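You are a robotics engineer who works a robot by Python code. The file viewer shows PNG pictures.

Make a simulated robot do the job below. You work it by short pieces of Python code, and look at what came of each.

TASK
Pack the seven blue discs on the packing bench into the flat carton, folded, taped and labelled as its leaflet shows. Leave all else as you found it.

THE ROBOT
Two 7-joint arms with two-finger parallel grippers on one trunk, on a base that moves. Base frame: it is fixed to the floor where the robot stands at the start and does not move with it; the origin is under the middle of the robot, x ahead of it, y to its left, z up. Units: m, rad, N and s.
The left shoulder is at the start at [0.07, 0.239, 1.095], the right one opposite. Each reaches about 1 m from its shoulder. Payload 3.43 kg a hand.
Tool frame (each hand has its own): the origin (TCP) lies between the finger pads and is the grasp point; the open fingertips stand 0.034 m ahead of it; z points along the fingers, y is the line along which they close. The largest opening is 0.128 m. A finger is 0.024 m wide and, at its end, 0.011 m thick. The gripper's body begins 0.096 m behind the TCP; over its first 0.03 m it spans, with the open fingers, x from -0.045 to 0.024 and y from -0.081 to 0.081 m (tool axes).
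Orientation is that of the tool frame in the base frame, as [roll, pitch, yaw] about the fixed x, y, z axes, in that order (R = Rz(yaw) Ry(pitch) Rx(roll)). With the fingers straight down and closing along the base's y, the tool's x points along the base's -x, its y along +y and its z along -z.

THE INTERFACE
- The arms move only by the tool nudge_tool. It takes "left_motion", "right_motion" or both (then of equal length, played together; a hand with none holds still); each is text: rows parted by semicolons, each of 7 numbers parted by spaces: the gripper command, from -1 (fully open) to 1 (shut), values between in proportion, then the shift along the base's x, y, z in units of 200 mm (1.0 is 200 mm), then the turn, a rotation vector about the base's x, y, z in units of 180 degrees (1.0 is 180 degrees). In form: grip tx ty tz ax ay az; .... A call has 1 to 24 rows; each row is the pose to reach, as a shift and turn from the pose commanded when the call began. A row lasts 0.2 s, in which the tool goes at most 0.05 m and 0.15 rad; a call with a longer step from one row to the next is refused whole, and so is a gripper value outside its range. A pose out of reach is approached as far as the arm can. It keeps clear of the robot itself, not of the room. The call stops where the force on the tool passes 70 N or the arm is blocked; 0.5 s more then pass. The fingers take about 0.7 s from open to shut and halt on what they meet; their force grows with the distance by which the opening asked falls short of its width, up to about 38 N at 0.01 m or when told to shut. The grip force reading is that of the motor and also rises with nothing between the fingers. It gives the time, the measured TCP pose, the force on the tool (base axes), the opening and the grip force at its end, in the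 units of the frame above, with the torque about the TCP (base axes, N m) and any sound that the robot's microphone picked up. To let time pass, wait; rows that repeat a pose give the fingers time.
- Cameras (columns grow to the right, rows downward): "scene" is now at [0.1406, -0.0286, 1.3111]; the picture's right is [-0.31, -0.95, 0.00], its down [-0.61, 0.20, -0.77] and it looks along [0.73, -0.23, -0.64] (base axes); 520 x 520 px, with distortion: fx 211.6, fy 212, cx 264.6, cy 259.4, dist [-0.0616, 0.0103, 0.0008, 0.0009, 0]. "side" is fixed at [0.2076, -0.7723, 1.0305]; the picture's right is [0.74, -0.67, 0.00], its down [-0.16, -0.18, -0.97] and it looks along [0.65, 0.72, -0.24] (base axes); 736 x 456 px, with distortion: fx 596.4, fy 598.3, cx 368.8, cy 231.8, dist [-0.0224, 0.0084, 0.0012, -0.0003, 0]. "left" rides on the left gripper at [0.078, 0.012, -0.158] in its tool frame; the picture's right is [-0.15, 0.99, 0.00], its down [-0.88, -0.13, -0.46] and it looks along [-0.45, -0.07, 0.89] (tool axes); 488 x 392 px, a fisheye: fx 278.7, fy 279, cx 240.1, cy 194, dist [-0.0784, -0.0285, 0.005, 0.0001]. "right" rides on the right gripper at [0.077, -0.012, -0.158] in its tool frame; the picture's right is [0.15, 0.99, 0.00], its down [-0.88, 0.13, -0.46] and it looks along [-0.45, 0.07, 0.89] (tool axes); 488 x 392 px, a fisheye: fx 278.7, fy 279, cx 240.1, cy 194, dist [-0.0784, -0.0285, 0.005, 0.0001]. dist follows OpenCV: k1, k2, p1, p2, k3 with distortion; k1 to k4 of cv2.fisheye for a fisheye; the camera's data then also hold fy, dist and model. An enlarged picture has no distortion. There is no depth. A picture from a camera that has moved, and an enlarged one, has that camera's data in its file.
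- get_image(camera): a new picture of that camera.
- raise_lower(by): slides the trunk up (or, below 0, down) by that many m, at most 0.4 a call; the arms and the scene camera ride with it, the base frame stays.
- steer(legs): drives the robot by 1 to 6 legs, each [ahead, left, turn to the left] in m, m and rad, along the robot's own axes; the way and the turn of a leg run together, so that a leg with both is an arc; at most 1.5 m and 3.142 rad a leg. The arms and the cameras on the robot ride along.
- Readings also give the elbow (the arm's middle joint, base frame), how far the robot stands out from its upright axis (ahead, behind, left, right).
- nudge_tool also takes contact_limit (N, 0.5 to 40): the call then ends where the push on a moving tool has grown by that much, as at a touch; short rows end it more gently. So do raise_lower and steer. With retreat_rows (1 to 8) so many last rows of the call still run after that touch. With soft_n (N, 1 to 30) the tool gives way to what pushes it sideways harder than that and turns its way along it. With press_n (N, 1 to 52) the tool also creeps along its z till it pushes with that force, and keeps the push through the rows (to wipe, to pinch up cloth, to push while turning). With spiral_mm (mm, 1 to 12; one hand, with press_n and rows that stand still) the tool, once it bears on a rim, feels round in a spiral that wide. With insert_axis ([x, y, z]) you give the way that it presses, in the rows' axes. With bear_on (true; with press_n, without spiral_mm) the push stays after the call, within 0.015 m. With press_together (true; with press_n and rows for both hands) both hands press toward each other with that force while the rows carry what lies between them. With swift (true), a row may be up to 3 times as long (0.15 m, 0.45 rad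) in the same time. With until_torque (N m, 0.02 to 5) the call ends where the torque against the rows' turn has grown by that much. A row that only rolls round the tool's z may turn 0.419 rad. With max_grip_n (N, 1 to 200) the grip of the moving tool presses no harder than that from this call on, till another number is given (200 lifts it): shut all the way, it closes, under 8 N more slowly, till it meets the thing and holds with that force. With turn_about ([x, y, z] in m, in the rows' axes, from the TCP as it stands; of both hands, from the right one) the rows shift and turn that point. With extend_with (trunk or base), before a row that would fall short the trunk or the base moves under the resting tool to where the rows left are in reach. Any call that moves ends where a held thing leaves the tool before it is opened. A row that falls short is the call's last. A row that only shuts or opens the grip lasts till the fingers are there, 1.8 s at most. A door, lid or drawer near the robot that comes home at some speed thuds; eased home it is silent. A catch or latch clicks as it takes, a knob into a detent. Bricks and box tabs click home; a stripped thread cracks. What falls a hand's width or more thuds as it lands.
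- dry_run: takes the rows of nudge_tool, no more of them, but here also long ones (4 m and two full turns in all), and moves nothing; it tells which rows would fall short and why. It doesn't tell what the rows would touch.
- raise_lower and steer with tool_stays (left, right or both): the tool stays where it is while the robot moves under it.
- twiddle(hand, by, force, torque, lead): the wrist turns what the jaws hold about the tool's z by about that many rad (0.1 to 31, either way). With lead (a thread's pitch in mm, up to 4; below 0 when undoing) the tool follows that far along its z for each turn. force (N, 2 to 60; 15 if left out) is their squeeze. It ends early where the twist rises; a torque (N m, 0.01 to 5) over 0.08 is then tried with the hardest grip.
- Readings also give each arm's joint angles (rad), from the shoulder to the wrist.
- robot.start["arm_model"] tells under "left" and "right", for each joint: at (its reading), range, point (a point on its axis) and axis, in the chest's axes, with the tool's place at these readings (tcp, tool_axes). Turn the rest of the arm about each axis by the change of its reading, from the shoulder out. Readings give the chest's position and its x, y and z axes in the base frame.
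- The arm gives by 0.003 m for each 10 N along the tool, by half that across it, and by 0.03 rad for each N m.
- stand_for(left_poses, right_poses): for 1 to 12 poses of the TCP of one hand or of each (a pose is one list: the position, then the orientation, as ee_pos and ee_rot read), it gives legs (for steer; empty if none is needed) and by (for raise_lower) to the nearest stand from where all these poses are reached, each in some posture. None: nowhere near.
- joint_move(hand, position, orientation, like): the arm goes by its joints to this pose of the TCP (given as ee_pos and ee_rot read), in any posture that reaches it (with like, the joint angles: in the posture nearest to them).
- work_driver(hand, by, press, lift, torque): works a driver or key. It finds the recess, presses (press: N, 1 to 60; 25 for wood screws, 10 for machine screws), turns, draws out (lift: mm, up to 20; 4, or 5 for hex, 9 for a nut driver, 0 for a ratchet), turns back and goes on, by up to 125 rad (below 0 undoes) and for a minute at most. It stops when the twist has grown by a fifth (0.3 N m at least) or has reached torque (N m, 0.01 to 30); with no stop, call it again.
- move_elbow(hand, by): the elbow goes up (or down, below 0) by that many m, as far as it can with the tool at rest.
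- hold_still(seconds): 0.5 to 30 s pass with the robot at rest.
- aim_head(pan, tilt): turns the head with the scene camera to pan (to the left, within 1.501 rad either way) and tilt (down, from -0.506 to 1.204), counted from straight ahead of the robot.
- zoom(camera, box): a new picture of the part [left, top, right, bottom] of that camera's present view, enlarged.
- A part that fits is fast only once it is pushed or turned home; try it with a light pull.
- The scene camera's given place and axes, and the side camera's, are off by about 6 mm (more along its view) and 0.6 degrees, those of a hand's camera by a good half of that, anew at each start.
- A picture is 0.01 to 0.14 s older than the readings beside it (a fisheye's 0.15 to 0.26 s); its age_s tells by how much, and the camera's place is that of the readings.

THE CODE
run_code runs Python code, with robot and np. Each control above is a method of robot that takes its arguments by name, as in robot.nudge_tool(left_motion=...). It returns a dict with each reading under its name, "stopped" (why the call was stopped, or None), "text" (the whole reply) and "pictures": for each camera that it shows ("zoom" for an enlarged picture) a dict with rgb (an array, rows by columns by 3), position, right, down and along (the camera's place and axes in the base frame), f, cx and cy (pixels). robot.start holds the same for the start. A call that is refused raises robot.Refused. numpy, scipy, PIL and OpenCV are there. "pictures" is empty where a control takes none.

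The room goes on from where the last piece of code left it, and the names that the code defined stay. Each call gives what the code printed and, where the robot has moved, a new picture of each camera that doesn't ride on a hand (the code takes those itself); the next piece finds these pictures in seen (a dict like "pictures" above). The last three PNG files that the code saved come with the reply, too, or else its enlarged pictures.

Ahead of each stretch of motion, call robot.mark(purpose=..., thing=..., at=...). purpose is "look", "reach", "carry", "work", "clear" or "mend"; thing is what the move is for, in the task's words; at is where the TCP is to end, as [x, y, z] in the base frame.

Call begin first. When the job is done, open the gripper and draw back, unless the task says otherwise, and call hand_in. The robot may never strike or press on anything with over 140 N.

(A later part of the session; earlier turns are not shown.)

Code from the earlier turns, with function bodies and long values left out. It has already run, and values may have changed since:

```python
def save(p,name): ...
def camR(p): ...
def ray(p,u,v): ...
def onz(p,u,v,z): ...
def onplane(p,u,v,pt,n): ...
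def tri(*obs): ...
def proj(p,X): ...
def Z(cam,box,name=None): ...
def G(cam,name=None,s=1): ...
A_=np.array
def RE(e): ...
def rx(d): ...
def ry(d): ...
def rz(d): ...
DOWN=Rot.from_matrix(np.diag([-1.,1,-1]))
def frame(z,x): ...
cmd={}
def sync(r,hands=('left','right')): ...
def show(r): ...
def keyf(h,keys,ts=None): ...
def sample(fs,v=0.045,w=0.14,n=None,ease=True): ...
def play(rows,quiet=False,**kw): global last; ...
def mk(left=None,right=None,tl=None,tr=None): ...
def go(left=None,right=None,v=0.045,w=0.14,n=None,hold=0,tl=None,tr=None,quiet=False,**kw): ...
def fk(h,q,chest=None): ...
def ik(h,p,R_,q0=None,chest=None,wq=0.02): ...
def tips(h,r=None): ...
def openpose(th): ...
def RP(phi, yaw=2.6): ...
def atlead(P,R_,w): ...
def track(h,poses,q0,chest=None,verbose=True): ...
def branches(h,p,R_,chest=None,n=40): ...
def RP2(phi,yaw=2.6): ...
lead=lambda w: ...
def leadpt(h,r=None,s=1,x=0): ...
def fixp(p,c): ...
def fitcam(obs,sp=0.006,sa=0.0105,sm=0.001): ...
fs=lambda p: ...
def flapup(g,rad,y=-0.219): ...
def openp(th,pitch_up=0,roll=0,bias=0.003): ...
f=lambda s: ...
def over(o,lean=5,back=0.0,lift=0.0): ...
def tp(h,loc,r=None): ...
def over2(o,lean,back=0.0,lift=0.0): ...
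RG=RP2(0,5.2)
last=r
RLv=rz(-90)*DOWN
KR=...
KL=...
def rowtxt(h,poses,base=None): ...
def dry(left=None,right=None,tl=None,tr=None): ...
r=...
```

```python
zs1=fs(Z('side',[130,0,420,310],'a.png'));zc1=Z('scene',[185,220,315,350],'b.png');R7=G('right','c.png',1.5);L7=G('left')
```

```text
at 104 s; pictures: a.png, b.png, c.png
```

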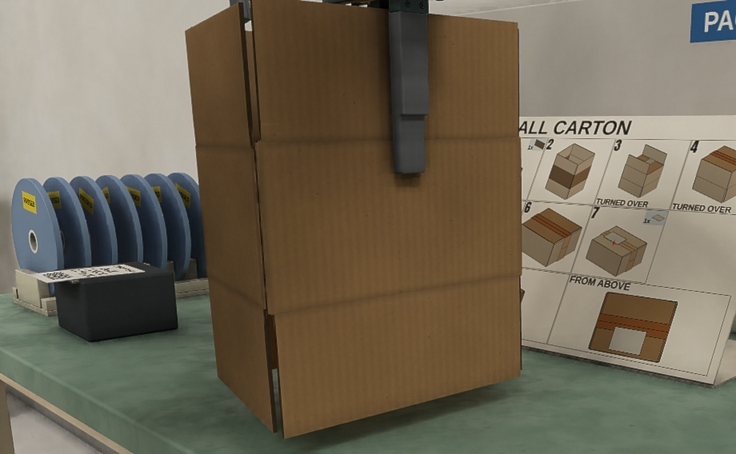

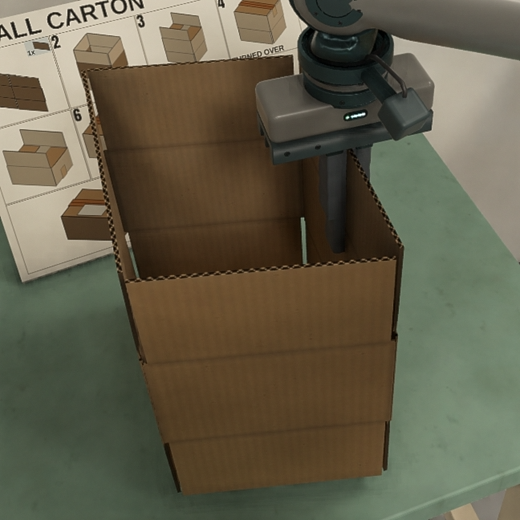

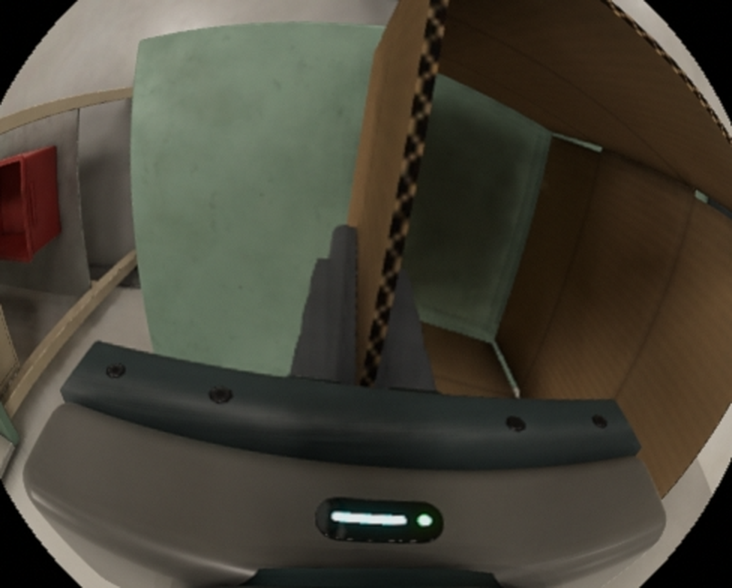

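```python
yw=-0.1963-0.0016
for n,uv in dict(nt=(259,142),nb=(268,313),ft=(519,137),fb=(520,275),fl_n=(285,438),fl_f=(521,376),top_f=(517,23)).items(): print(n,onplane(zs1,*uv,[0,yw,0],[0,1,0]))
for n,(a,b) in dict(nTL=((185,29),(126,282)),nTR=((243,3),(395,259)),nHR=((257,142),(396,338)),nHL=((196,146),(141,362)),nBL=((218,375),(181,494)),nBR=((273,433),(383,474))).items(): print(n,tri((zs1,*a),(zc1,*b)))
for n,uv in dict(fTL=(88,71),fTR=(293,56),nTL=(126,282),nTR=(395,259)).items(): print(n,onz(zc1,*uv,1.117))
print(onz(L7,239/1.5,400/1.5,1.117),onz(L7,500/1.5,371/1.5,1.117))
```

```text
nt [ 0.4977 -0.1979  1.0202]
nb [ 0.497  -0.1979  0.8996]
ft [ 0.7434 -0.1979  1.0236]
fb [ 0.7464 -0.1979  0.9013]
fl_n [ 0.5048 -0.1979  0.8021]
fl_f [ 0.7491 -0.1979  0.8053]
top_f [ 0.7398 -0.1979  1.1176]
nTL (array([ 0.5314, -0.0097,  1.1112]), [0.0006, 0.0006])
nTR (array([ 0.4958, -0.192 ,  1.1117]), [0.001, 0.001])
nHR (array([ 0.4954, -0.1989,  1.02  ]), [0.0004, 0.0004])
nHL (array([ 0.5346, -0.0067,  1.0143]), [0.0007, 0.0007])
nBL (array([ 0.5339, -0.0144,  0.8058]), [0.0015, 0.0015])
nBR (array([ 0.4942, -0.1994,  0.8088]), [0.0004, 0.0004])
fTL [ 0.7804 -0.0092  1.117 ]
fTR [ 0.749  -0.1901  1.117 ]
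nTL [ 0.527  -0.0101  1.117 ]
nTR [ 0.4927 -0.1906  1.117 ]
[ 0.5864 -0.015   1.117 ] [ 0.7888 -0.0145  1.117 ]
at 104 s; pictures: none, as the robot has not moved
```

```python
XN,XF,YW,ZH=0.4965,0.746,-0.196,0.998
LEAN=12
RLf=rx(-LEAN)*RLv
def pinchpose(beta,s=0.125,w=0.0,dx=0.0):
    tip=A_([0,0,0.066]);Q=ry(-beta)
    H=A_([XF+dx,YW+s,ZH])
    R_=Q*RLf
    return H+Q.apply(tip)-R_.apply([0,0,0.034]),R_,w
KR=[([0.621,-0.196,1.009],ry(0.4)*DOWN,0.0)]
p,R_,_=pinchpose(0,dx=0.02)
KL=[(p+[-0.01,0.03,0.06],R_,0.08),(p,R_,0.07)]
dry(left=KL+[pinchpose(b) for b in(0,10,20,30,40,50)],right=KR+[(None,None,None)],tr=[0.2,1])
```

```text
15 rows: every row is in reach
at 104 s; pictures: scene, side
```

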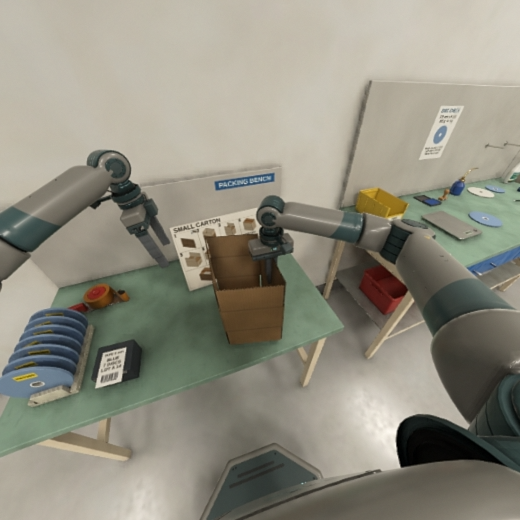

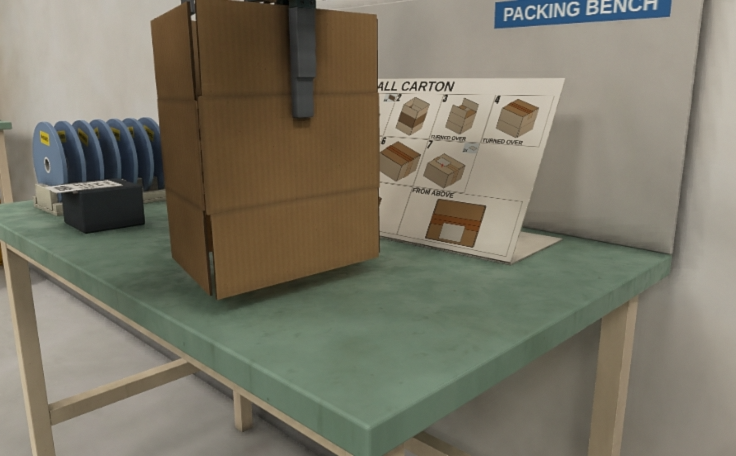

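```python
LEAN=11;RLf=rx(-LEAN)*RLv
p,R_,_=pinchpose(0,s=0.12,dx=0.018)
robot.mark(purpose='reach',thing='far inner flap of the carton',at=list(p))
r=go(left=[(p+[-0.005,0.02,0.06],R_,0.08),(p,R_,0.07)],right=KR+[(None,None,None)],tr=[0.6,1],v=0.035)
G('left','a.png',1.5);zs1=fs(Z('side',[130,0,420,310],'b.png'))
```

```text
t 107.1 stopped: None
  left p [ 0.7646 -0.0699  1.0991] rot [-3.139  0.191  1.572] F [0.4 0.  0.1] T [ 0.02 -0.01  0.  ] open 0.0699 gf 0.1 
     q [ 1.47  -0.049 -1.293  0.75   1.429 -1.55  -0.796] elb [0.4944 0.1882 1.3035]
  right p [ 0.6215 -0.1964  1.0089] rot [-3.134 -0.007 -3.136] F [ 0.   0.3 -1.5] T [-0.16  0.02  0.01] open 0.0031 gf 38.1 
     q [ 1.262  0.634 -1.346  1.709  1.326 -1.649  1.033] elb [ 0.4169 -0.4655  1.2346]
  >> left joints allow a turn about the tool's z of: [2.094, -3.84]
  >> right joints allow a turn about the tool's z of: [2.094, -4.014]
at 107 s; pictures: scene, side, a.png, b.png
```

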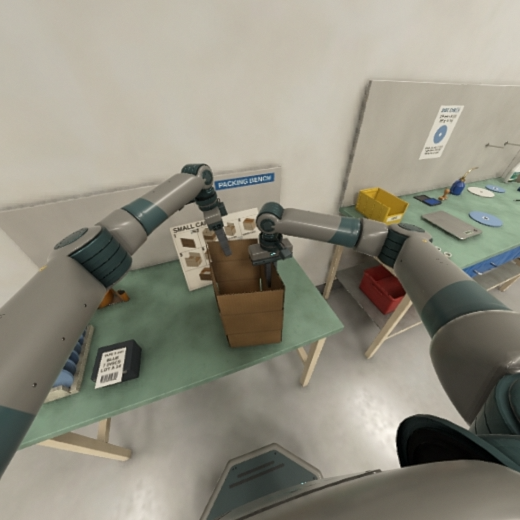

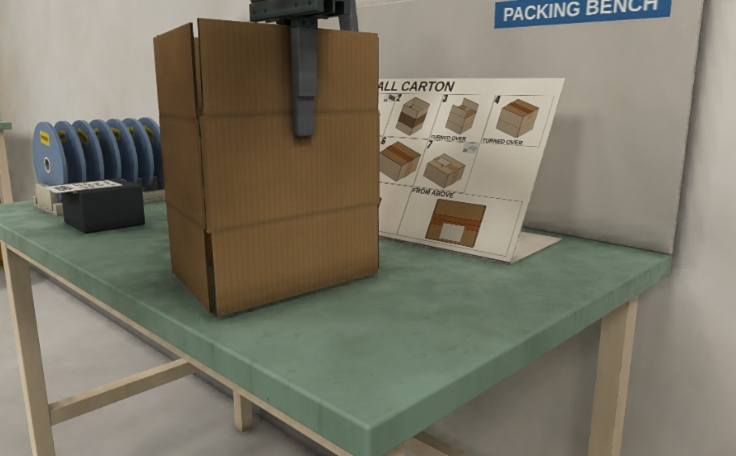

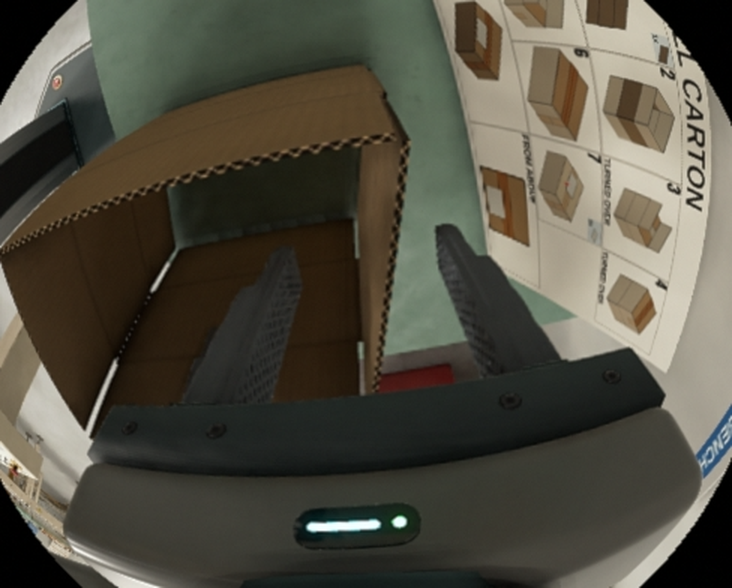

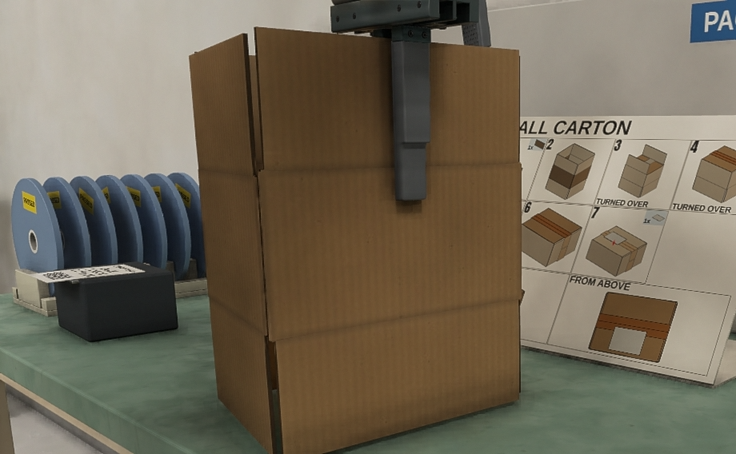

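```python
ZH=0.997
robot.mark(purpose='work',thing='far inner flap of the carton (fold it in)',at=list(pinchpose(50,0.12)[0]))
r=go(left=[pinchpose(0,0.12,0.03,0.008),pinchpose(0,0.12,0.0,0.0)],right=[([0.621,-0.196,1.0075],None,0.0)],n=5,hold=2)
r=go(left=lambda s:pinchpose(50*s,0.12),w=0.09,hold=2)
G('left','a.png',1.5);zc1=Z('scene',[185,200,315,350],'b.png')
```

```text
t 108.5 stopped: None
  left p [ 0.7453 -0.0678  1.0967] rot [3.139 0.195 1.58 ] F [ 1.4 -0.3  0.1] T [-0.03 -0.18  0.21] open 0.0021 gf 38.2 
     q [ 1.445  0.012 -1.29   0.911  1.417 -1.553 -0.689] elb [0.4937 0.2131 1.2943]
  right p [ 0.622  -0.1967  1.0094] rot [-3.133 -0.007 -3.132] F [-1.2 -0.1 -1.1] T [-0.12 -0.02  0.19] open 0.0031 gf 38.2 
     q [ 1.258  0.635 -1.347  1.71   1.325 -1.646  1.03 ] elb [ 0.4162 -0.4676  1.2318]
  >> left joints allow a turn about the tool's z of: [2.269, -3.665]
  >> right joints allow a turn about the tool's z of: [2.094, -4.014]
t 111.3 stopped: None
  left p [ 0.6694 -0.0677  1.062 ] rot [2.264 0.132 1.433] F [ 4.5 -0.8 -1. ] T [0.02 0.07 0.25] open 0.0021 gf 38.1 
     q [ 1.318  0.255 -1.607  1.888  0.422 -1.422  0.073] elb [0.4775 0.3188 1.2279]
  right p [ 0.6212 -0.1967  1.009 ] rot [-3.131 -0.001 -3.133] F [-4.3  1.1 -1.7] T [-0.18 -0.16  0.27] open 0.0031 gf 38.1 
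     q [ 1.264  0.635 -1.346  1.714  1.323 -1.649  1.031] elb [ 0.4177 -0.4665  1.2311]
  >> left joints allow a turn about the tool's z of: [4.014, -3.316]
at 111 s; pictures: scene, side, a.png, b.png
```

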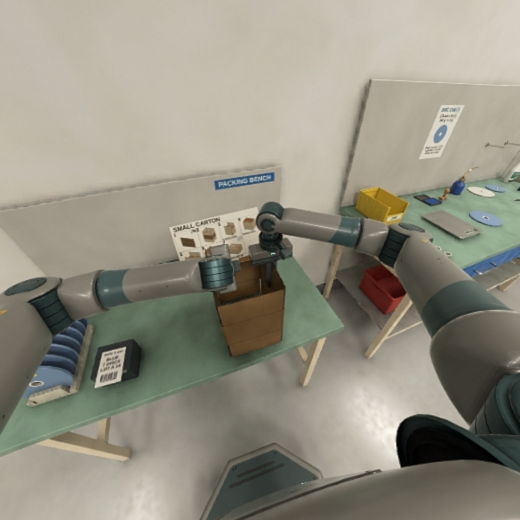

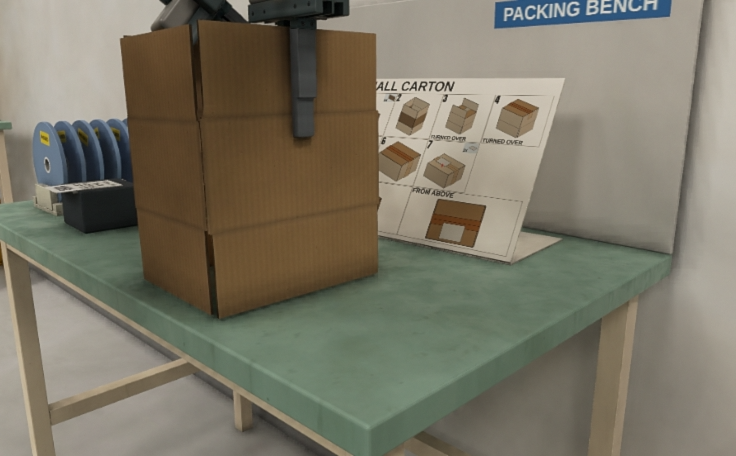

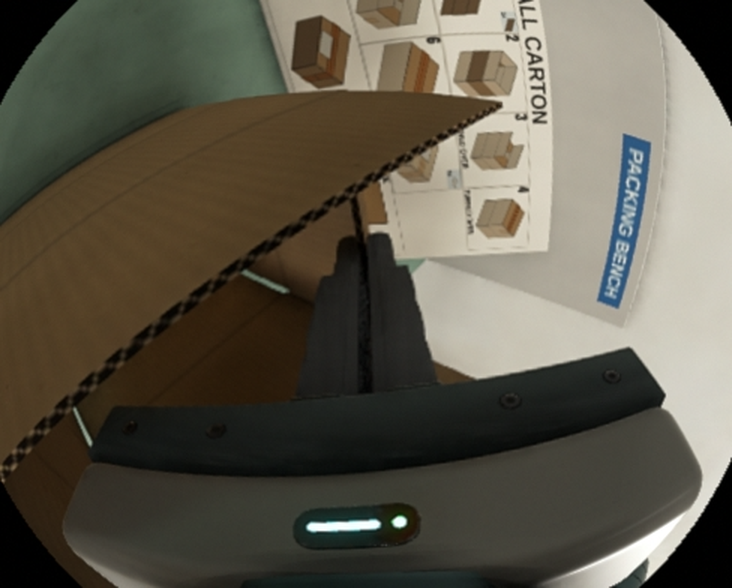

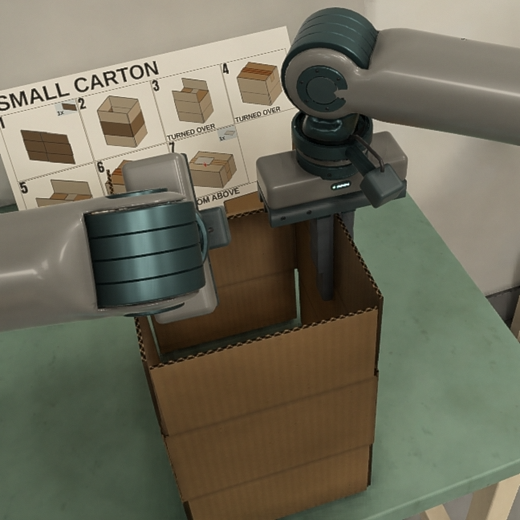

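```python
def farpush(beta,pitch,w,r_=0.066,s=0.12,lean=LEAN):
    R_=ry(-pitch)*rx(-lean)*RLv
    H=A_([XF,YW+s,ZH]);b=np.radians(beta)
    u=A_([-np.sin(b),0,np.cos(b)]);nrm=A_([np.cos(b),0,np.sin(b)])
    k=np.clip((beta-85)/15,0,1)
    c=H+u*(r_-0.010*k)+nrm*0.0015
    return c-R_.apply([0,w/2+0.010*k,0.034]),R_,w
KL=[farpush(52,45,0.02),farpush(60,28,0.045),farpush(75,10,0.05),farpush(90,0,0.05),farpush(108,0,0.05,lean=8),farpush(125,0,0.05,0.068,s=0.125,lean=6)]
robot.mark(purpose='work',thing='far inner flap of the carton (fold it in)',at=list(KL[-1][0]))
if dry(left=KL):
    r=go(left=KL,right=[([0.621,-0.196,1.0055],None,0.0),(None,None,None)],tr=[0.3,1],v=0.02,w=0.1,hold=2)
    zc1=Z('scene',[185,200,315,350],'a.png');G('right','b.png',1.5)
```

```text
9 rows: every row is in reach
t 114.2 stopped: None
  left p [ 0.6621 -0.068   1.0027] rot [-3.139  0.116  1.573] F [-1.2 -4.   4.1] T [-0.11 -0.16 -0.15] open 0.0504 gf 0.0 
     q [ 1.332  0.108 -1.438  1.272  1.358 -1.494 -0.426] elb [0.4869 0.2513 1.2397]
  right p [ 0.6201 -0.1948  1.0087] rot [-3.14  -0.01  -3.129] F [-0.6  1.5 -2. ] T [0.01 0.07 0.34] open 0.0031 gf 37.7 
     q [ 1.258  0.634 -1.344  1.707  1.332 -1.646  1.023] elb [ 0.4171 -0.4669  1.2335]
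  >> left joints allow a turn about the tool's z of: [2.443, -3.84]
  >> right joints allow a turn about the tool's z of: [2.094, -4.014]
at 114 s; pictures: scene, side, a.png, b.png
```

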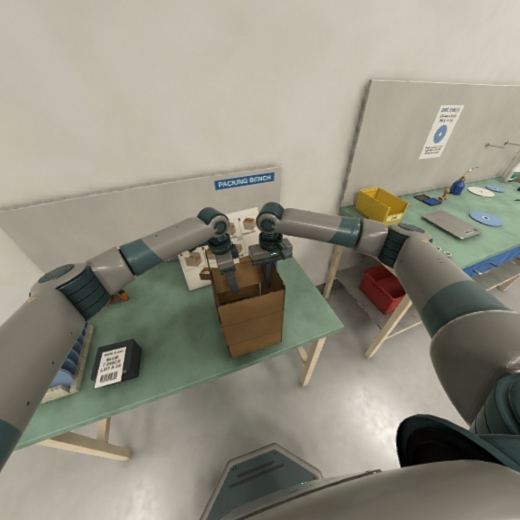

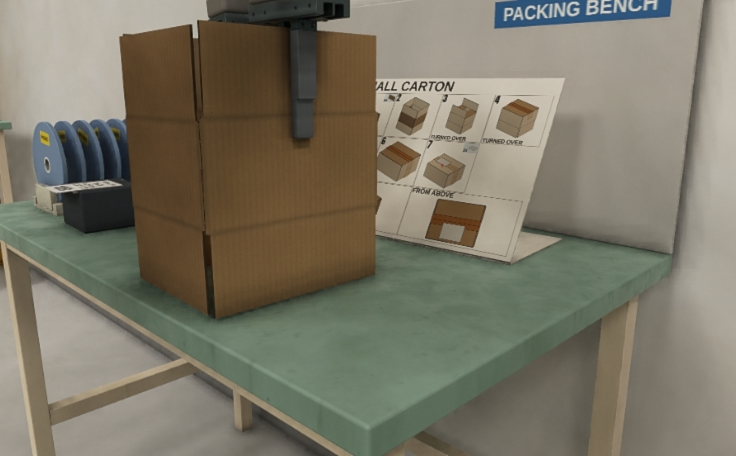

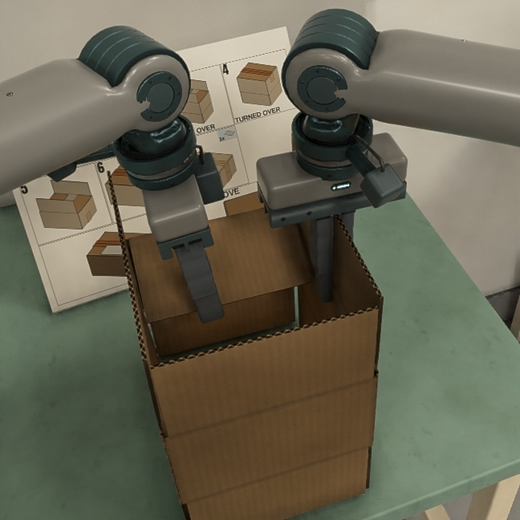

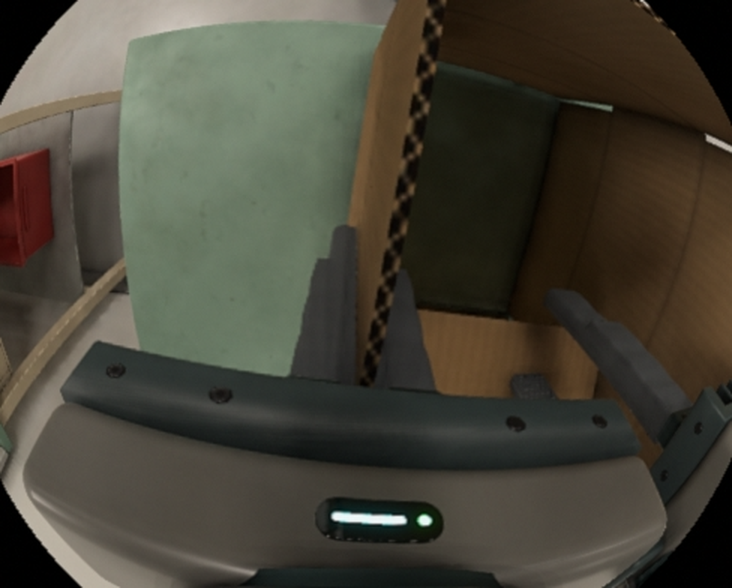

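```python
def nearpush(beta,w,r_=0.068,s=0.115,lean=LEAN,pitch=0,off=0.0015):
    R_=ry(pitch)*rx(-lean)*RLv
    H=A_([XN,YW+s,ZH]);b=np.radians(beta)
    u=A_([np.sin(b),0,np.cos(b)]);nrm=A_([-np.cos(b),0,np.sin(b)])
    k=np.clip((beta-85)/15,0,1)
    c=H+u*(r_-0.010*k)+nrm*off
    return c-R_.apply([0,-w/2-0.010*k,0.034]),R_,w
pn,Rn,_=nearpush(0,0.06,off=0.016)
robot.mark(purpose='reach',thing='near inner flap of the carton',at=list(pn))
KL=[([0.655,-0.068,1.07],rx(-9)*RLv,0.05),([0.60,-0.07,1.14],Rn,0.06),(pn+[0.008,0,0.045],Rn,0.06),(pn,Rn,0.06)]
if dry(left=KL):
    r=go(left=KL,v=0.04)
    zc1=Z('scene',[185,200,315,350],'a.png');R8=G('right','b.png',1.5);L8=G('left','c.png',1.5)
```

```text
8 rows: every row is in reach
t 117.3 stopped: None
  left p [ 0.5115 -0.0734  1.0978] rot [-3.134  0.193  1.579] F [-0.1  0.2  1.6] T [-0.02 -0.02 -0.02] open 0.0602 gf 0.0 
     q [ 1.384  0.227 -1.36   1.876  1.438 -1.59   0.052] elb [0.4856 0.3047 1.2649]
  right p [ 0.6223 -0.1967  1.0086] rot [-3.136 -0.005  3.14 ] F [-0.5 -0.7 -0.8] T [-0.03 -0.07  0.01] open 0.0031 gf 38.0 
     q [ 1.257  0.635 -1.344  1.709  1.325 -1.644  1.035] elb [ 0.4192 -0.4667  1.2319]
  >> left joints allow a turn about the tool's z of: [2.967, -2.967]
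at 117 s; pictures: scene, side, a.png, b.png, c.png
```

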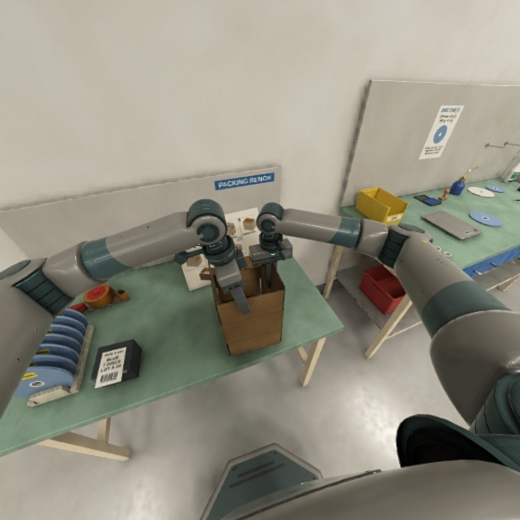

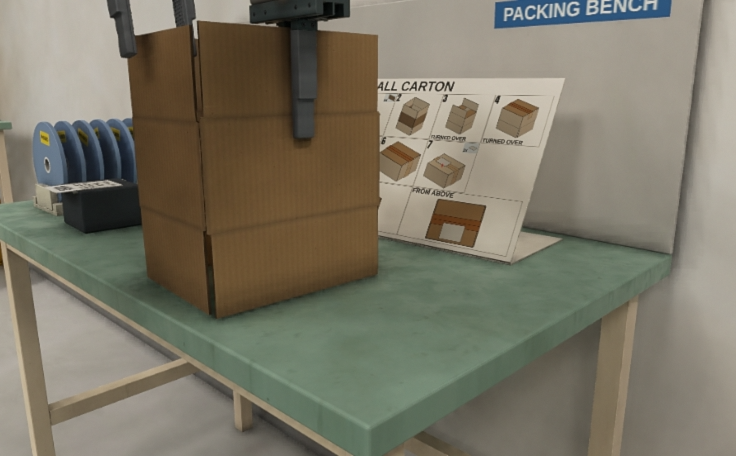

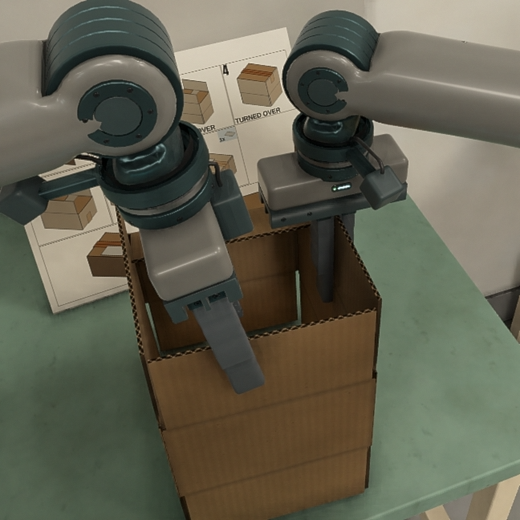

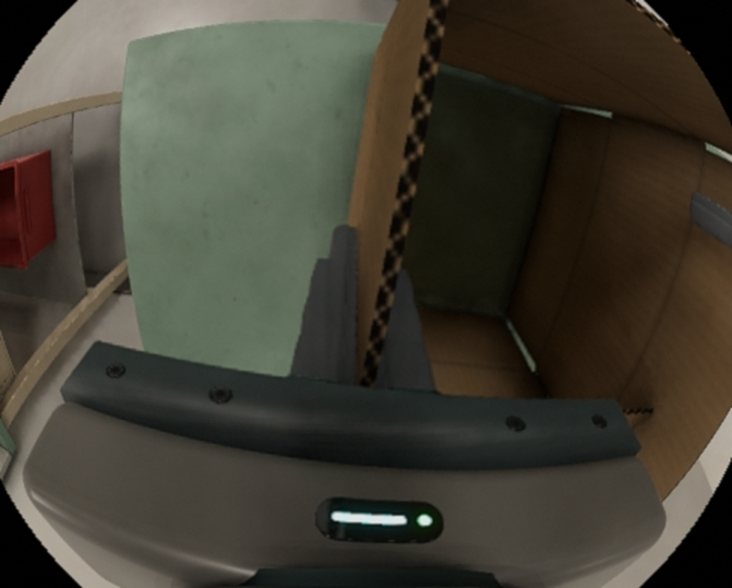

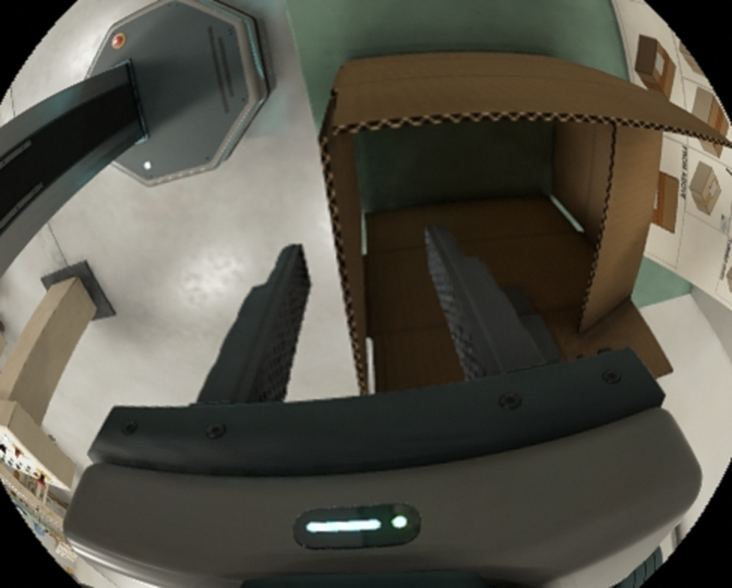

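```python
a=onplane(L8,581/1.5,331/1.5,[0,YW+0.005,0],[0,1,0]);h=onplane(L8,632/1.5,297/1.5,[0,YW+0.005,0],[0,1,0]);print(a,h,np.linalg.norm(a-h),np.degrees(np.arctan2(h[0]-a[0],a[2]-h[2])))
print(tri((L8,581/1.5,331/1.5),(zc1,309,223)))
print(onplane(R8,652/1.5,411/1.5,[0,YW+0.185,0],[0,1,0]))
```

```text
[ 0.6711 -0.191   1.037 ] [ 0.7441 -0.191   1.0088] 0.07821249897677808 68.90315738608366
(array([ 0.6688, -0.1885,  1.0379]), [0.0014, 0.0014])
[ 0.6652 -0.011   1.0328]
at 117 s; pictures: none, as the robot has not moved
```

```python
robot.mark(purpose='work',thing='near inner flap of the carton (fold it in and hold both)',at=[0.621,-0.062,1.024])
KL=[nearpush(b,w,0.07,s=s) for b,w,s in((0,0.06,0.115),(15,0.06,0.115),(30,0.07,0.117),(45,0.10,0.12),(60,0.115,0.123),(75,0.115,0.126))]
KL+=[([0.621,YW+0.128+0.0065,ZH+0.0334-0.002],RLf,0.113),([0.621,YW+0.128+0.0065,ZH+0.0334-0.012],RLf,0.113)]
if dry(left=KL):
    r=go(left=KL,v=0.015,hold=2)
    zc1=Z('scene',[185,200,315,350],'a.png');R8=G('right','b.png',1.5);L8=G('left','c.png',1.5)
```

```text
5 rows: every row is in reach
t 120.6 stopped: None
  left p [ 0.6224 -0.0604  1.0279] rot [-3.12   0.199  1.567] F [-0.9 -0.7 21.1] T [ 0.09  0.73 -0.39] open 0.1132 gf 0.0 
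     q [ 1.311  0.202 -1.381  1.484  1.386 -1.496 -0.335] elb [0.4841 0.2935 1.2362]
  right p [ 0.6235 -0.198   1.0062] rot [3.141 0.001 3.113] F [ 7.6  0.1 -5.6] T [ 0.13 -0.31 -0.87] open 0.0033 gf 37.7 
     q [ 1.251  0.637 -1.342  1.705  1.318 -1.635  1.059] elb [ 0.4192 -0.4708  1.2281]
  >> left joints allow a turn about the tool's z of: [2.618, -3.491]
at 121 s; pictures: scene, side, a.png, b.png, c.png
```

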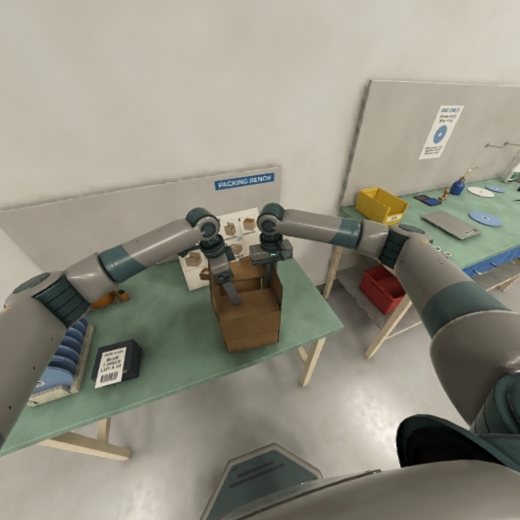

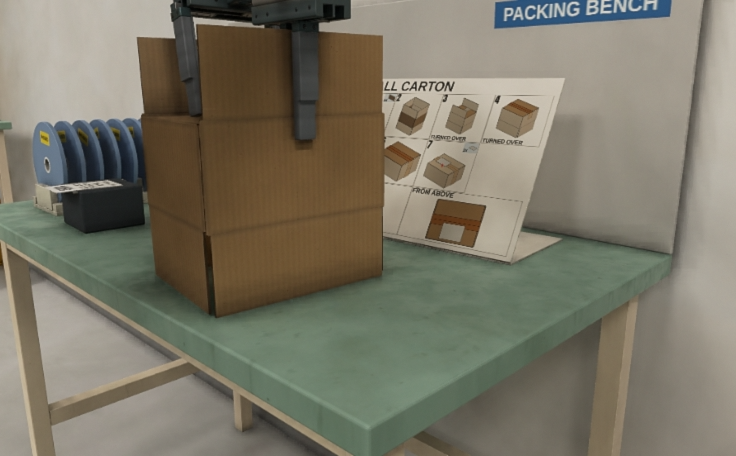

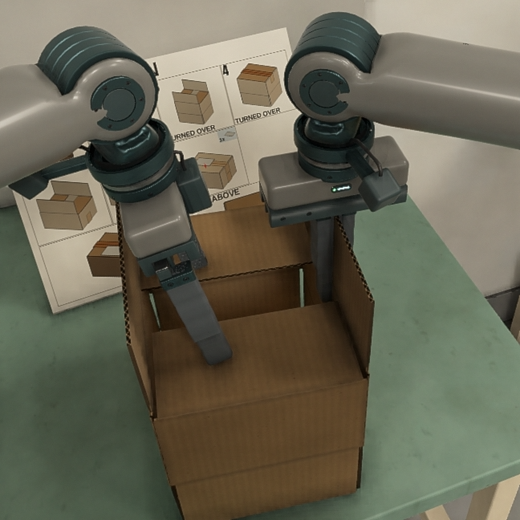

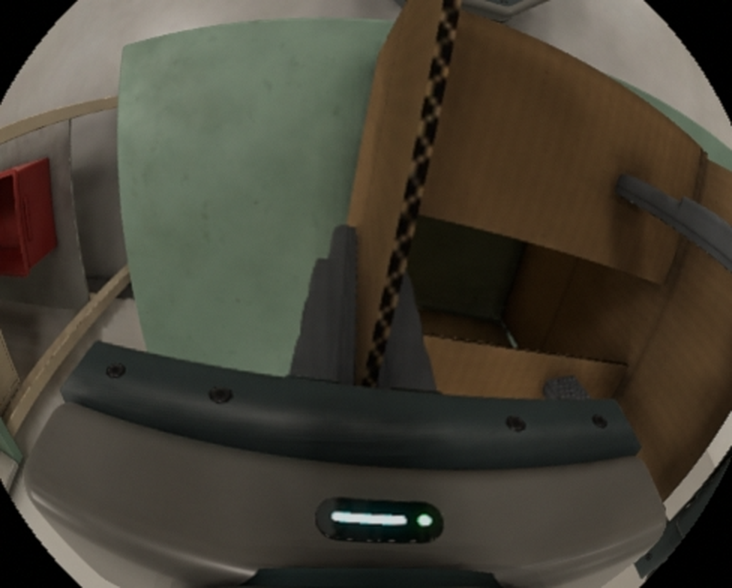

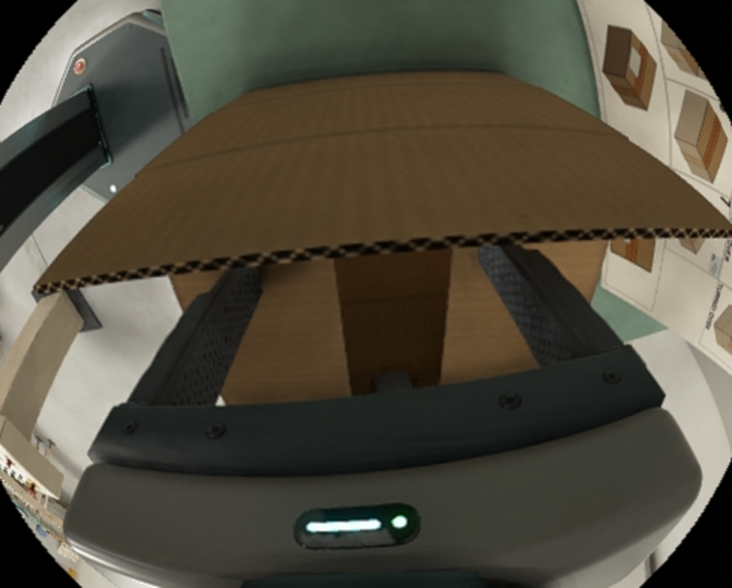

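```python
zr=Z('right',[230,0,488,260],'a.png');zc1=Z('scene',[205,245,300,340],'b.png');zs1=fs(Z('side',[120,20,400,320],'c.png'))
```

```text
at 121 s; pictures: a.png, b.png, c.png
```

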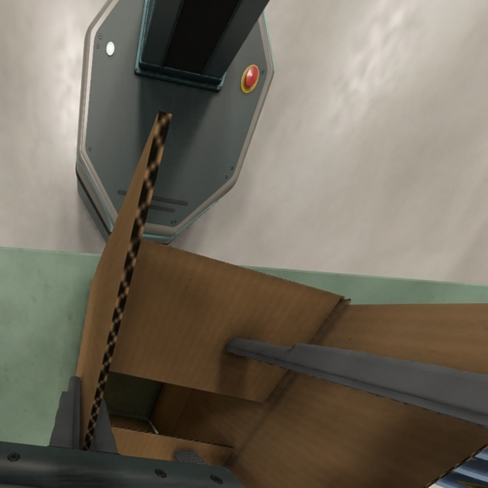

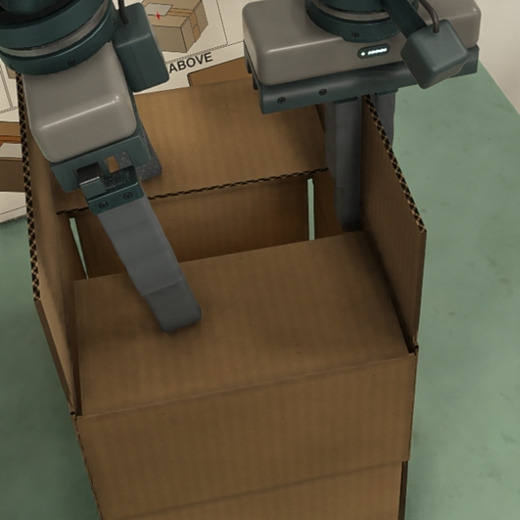

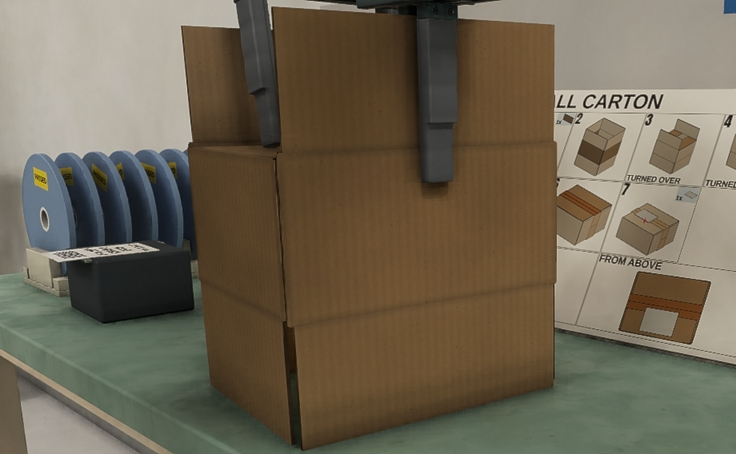

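```python
nl,e=tri((zs1,188,146),(zc1,76,415));nr,e2=tri((zs1,277,157),(zc1,415,352));fr=onz(zs1,556,142,nr[2]);print(nl,e,nr,e2)
print('short wall angle',np.degrees(np.arctan2(-(nl-nr)[0],(nl-nr)[1])),'anchor yaw',np.degrees(last['right_ee_rot'][2]-np.pi))
for n,uv in dict(nflapL=(74,280),nflapR=(366,231),fflapL=(56,213),fflapR=(328,170)).items(): print(n,onz(zc1,*uv,0.998))
```

```text
[0.5145 0.0011 0.9931] [0.0004, 0.0004] [ 0.4983 -0.192   0.9932] [0.0, 0.0]
short wall angle -4.802913778053086 anchor yaw -1.6382383757747288
nflapL [ 0.605 -0.011  0.998]
nflapR [ 0.5895 -0.1928  0.998 ]
fflapL [ 0.6627 -0.0075  0.998 ]
fflapR [ 0.6475 -0.1856  0.998 ]
at 121 s; pictures: none, as the robot has not moved
```

```python
robot.mark(purpose='work',thing='carton (square it, hold the inner flaps)',at=[0.612,-0.061,1.024])
r=go(left=[([0.611,-0.0615,1.0215],RLf,0.113)],n=3,hold=3)
zs1=fs(Z('side',[120,20,400,320],'a.png'));zc1=Z('scene',[205,245,300,340],'b.png')
```

```text
t 122.0 stopped: None
  left p [ 0.6139 -0.0601  1.0257] rot [-3.136  0.195  1.582] F [ 2.4 -2.4  6.1] T [-0.02  0.12  0.2 ] open 0.1131 gf 0.0 
     q [ 1.319  0.216 -1.408  1.536  1.375 -1.475 -0.272] elb [0.4843 0.2981 1.2355]
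  right p [ 0.6219 -0.1965  1.0084] rot [-3.135 -0.003  3.136] F [-0.9  2.  -2.7] T [-0.03 -0.19 -0.29] open 0.0032 gf 38.0 
     q [ 1.258  0.635 -1.344  1.712  1.323 -1.646  1.045] elb [ 0.4187 -0.4684  1.2339]
  >> left joints allow a turn about the tool's z of: [2.618, -3.491]
at 122 s; pictures: scene, side, a.png, b.png
```

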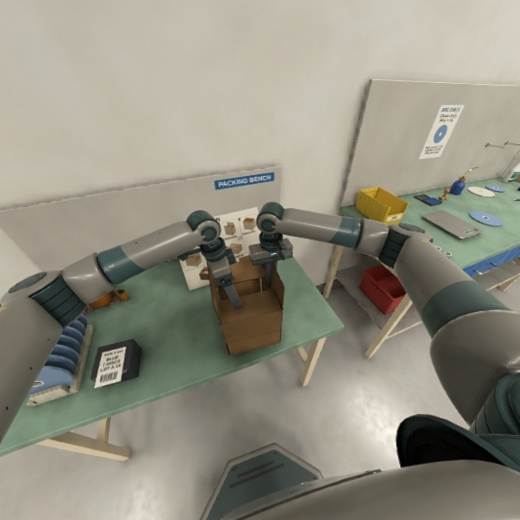

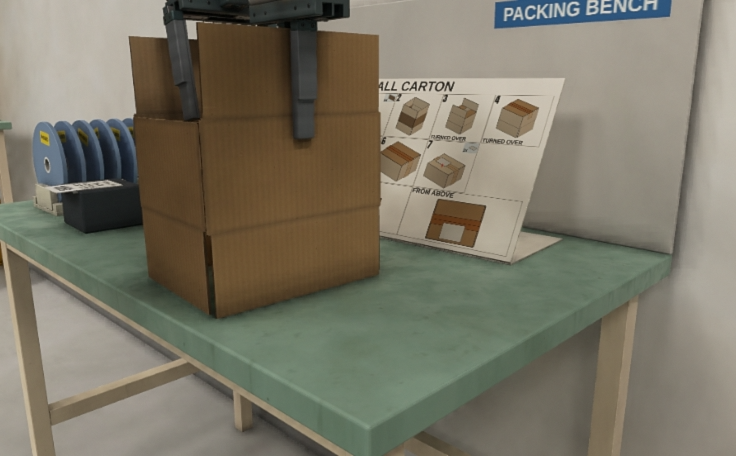

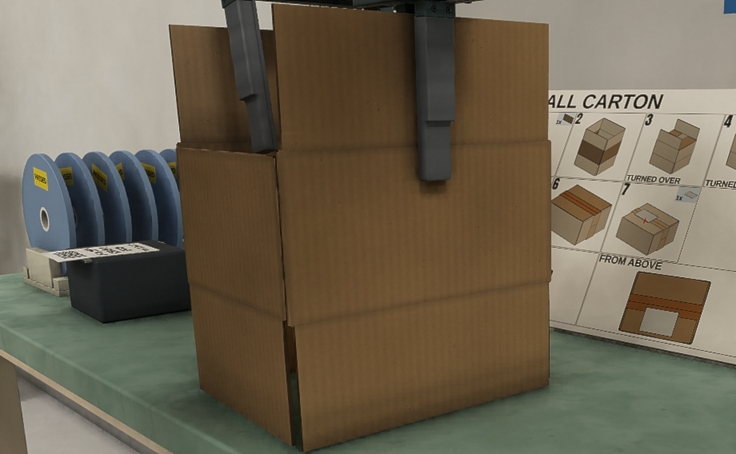

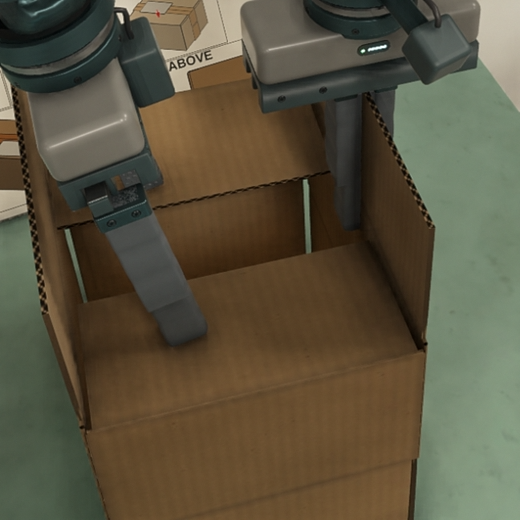

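```python
ZH=0.997;XC=0.621
def rlong(al,w,lean,r_=0.08,off=0.0015,x=None,yw=None,zh=None):
    R_=rx(lean)*DOWN;a=np.radians(al)
    H=A_([XC if x is None else x,YW if yw is None else yw,ZH if zh is None else zh]);u=A_([0,np.sin(a),np.cos(a)]);nrm=A_([0,-np.cos(a),np.sin(a)])
    k=np.clip((al+lean-85)/20,0,1)
    c=H+u*(r_-0.010*k)+nrm*off
    return c-R_.apply([0,-w/2-0.010*k,0.034]),R_,w
robot.mark(purpose='reach',thing='right long flap of the carton',at=list(rlong(-8,0.04,30)[0]))
K1=[([0.621,-0.197,1.009],DOWN,0.035),([0.621,-0.198,1.06],DOWN,0.04),rlong(-10,0.04,5,0.083),rlong(-9,0.04,30,0.082)]
K2=[rlong(a,w,l,rr) for a,w,l,rr in((0,0.04,35,0.081),(15,0.04,35,0.08),(30,0.04,35,0.08),(45,0.035,35,0.079),(60,0.015,35,0.078),(75,0.002,35,0.077))]+[rlong(91,0.002,35,0.076,off=0.002)]
if dry(right=K1+K2):
    r=go(right=K1,left=[([0.615,-0.060,1.012],RLf,0.124),(None,None,None)],tl=[0.3,1],tr=[0.2,0.45,0.7,1],v=0.03,hold=1)
    zs1=fs(Z('side',[120,0,420,320],'a.png'))
```

```text
11 rows: every row is in reach
t 124.5 stopped: None
  left p [ 0.6139 -0.0602  1.0144] rot [-3.13   0.195  1.576] F [-2.3 -0.1  8. ] T [ 0.03  0.33 -0.05] open 0.1245 gf 1.4 
     q [ 1.309  0.215 -1.414  1.515  1.372 -1.468 -0.298] elb [0.4805 0.2965 1.233 ]
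  right p [ 0.6212 -0.2099  1.1198] rot [ 2.624  0.001 -3.139] F [0.6 0.1 0.8] T [-0.02  0.03 -0.03] open 0.039 gf 0.1 
     q [ 1.22   0.833 -1.061  1.719  1.719 -1.459  0.824] elb [ 0.3653 -0.5381  1.2447]
  >> left joints allow a turn about the tool's z of: [2.618, -3.491]
  >> right joints allow a turn about the tool's z of: [2.094, -3.84]
at 125 s; pictures: scene, side, a.png
```

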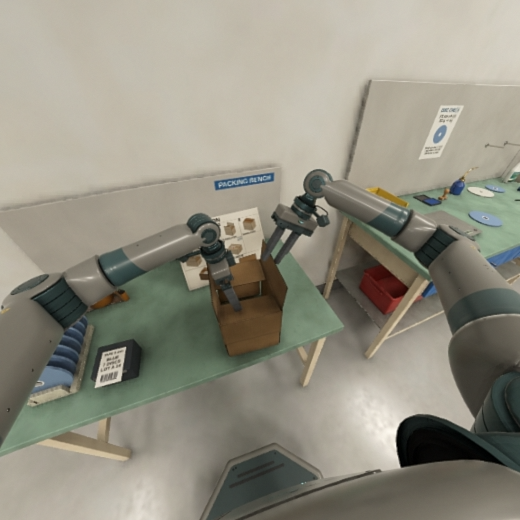

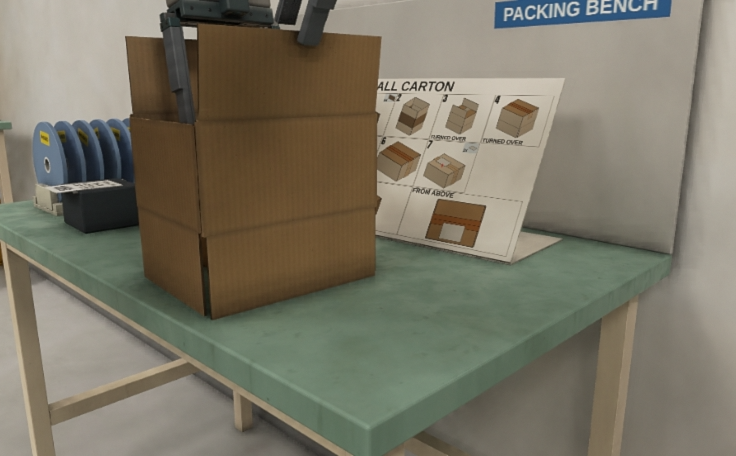

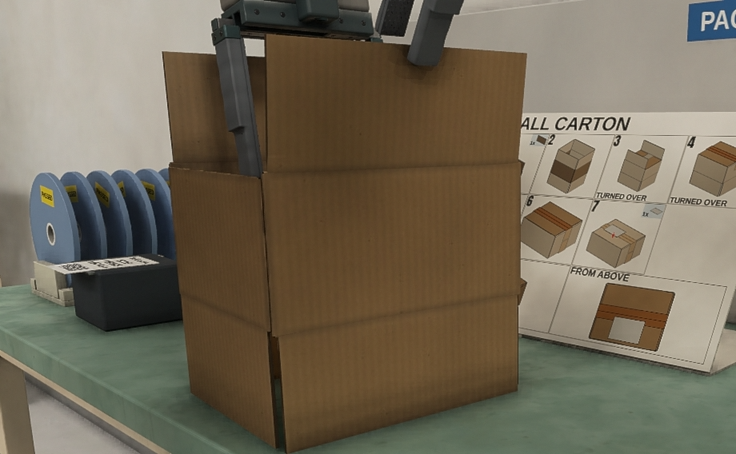

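```python
ZH=0.994;XC=0.617
K2=[rlong(a,w,l,rr) for a,w,l,rr in((0,0.04,35,0.081),(15,0.04,35,0.08),(30,0.04,35,0.08),(45,0.035,35,0.079),(60,0.015,35,0.078),(75,0.002,35,0.077))]+[rlong(90,0.002,35,0.076,off=0.002)]
robot.mark(purpose='work',thing='right long flap of the carton (fold it down)',at=list(K2[-1][0]))
r=go(right=K2,v=0.015,hold=2)
zs1=fs(Z('side',[120,0,420,320],'a.png'));zc1=Z('scene',[195,235,305,345],'b.png')
```

```text
t 127.1 stopped: None
  left p [ 0.6146 -0.0605  1.0159] rot [-3.138  0.198  1.575] F [-1.1 -2.3  6.5] T [-0.04  0.14  0.01] open 0.1243 gf 0.1 
     q [ 1.307  0.215 -1.415  1.518  1.365 -1.463 -0.293] elb [0.4827 0.3008 1.2304]
  right p [ 0.6171 -0.1399  1.0355] rot [2.525 0.006 3.141] F [2.9 3.3 5.4] T [ 0.14 -0.05 -0.04] open 0.0 gf 29.1 
     q [ 1.058  0.742 -1.082  1.724  1.616 -1.269  0.831] elb [ 0.3707 -0.5074  1.1858]
  >> right joints allow a turn about the tool's z of: [2.094, -3.665]
at 127 s; pictures: scene, side, a.png, b.png
```

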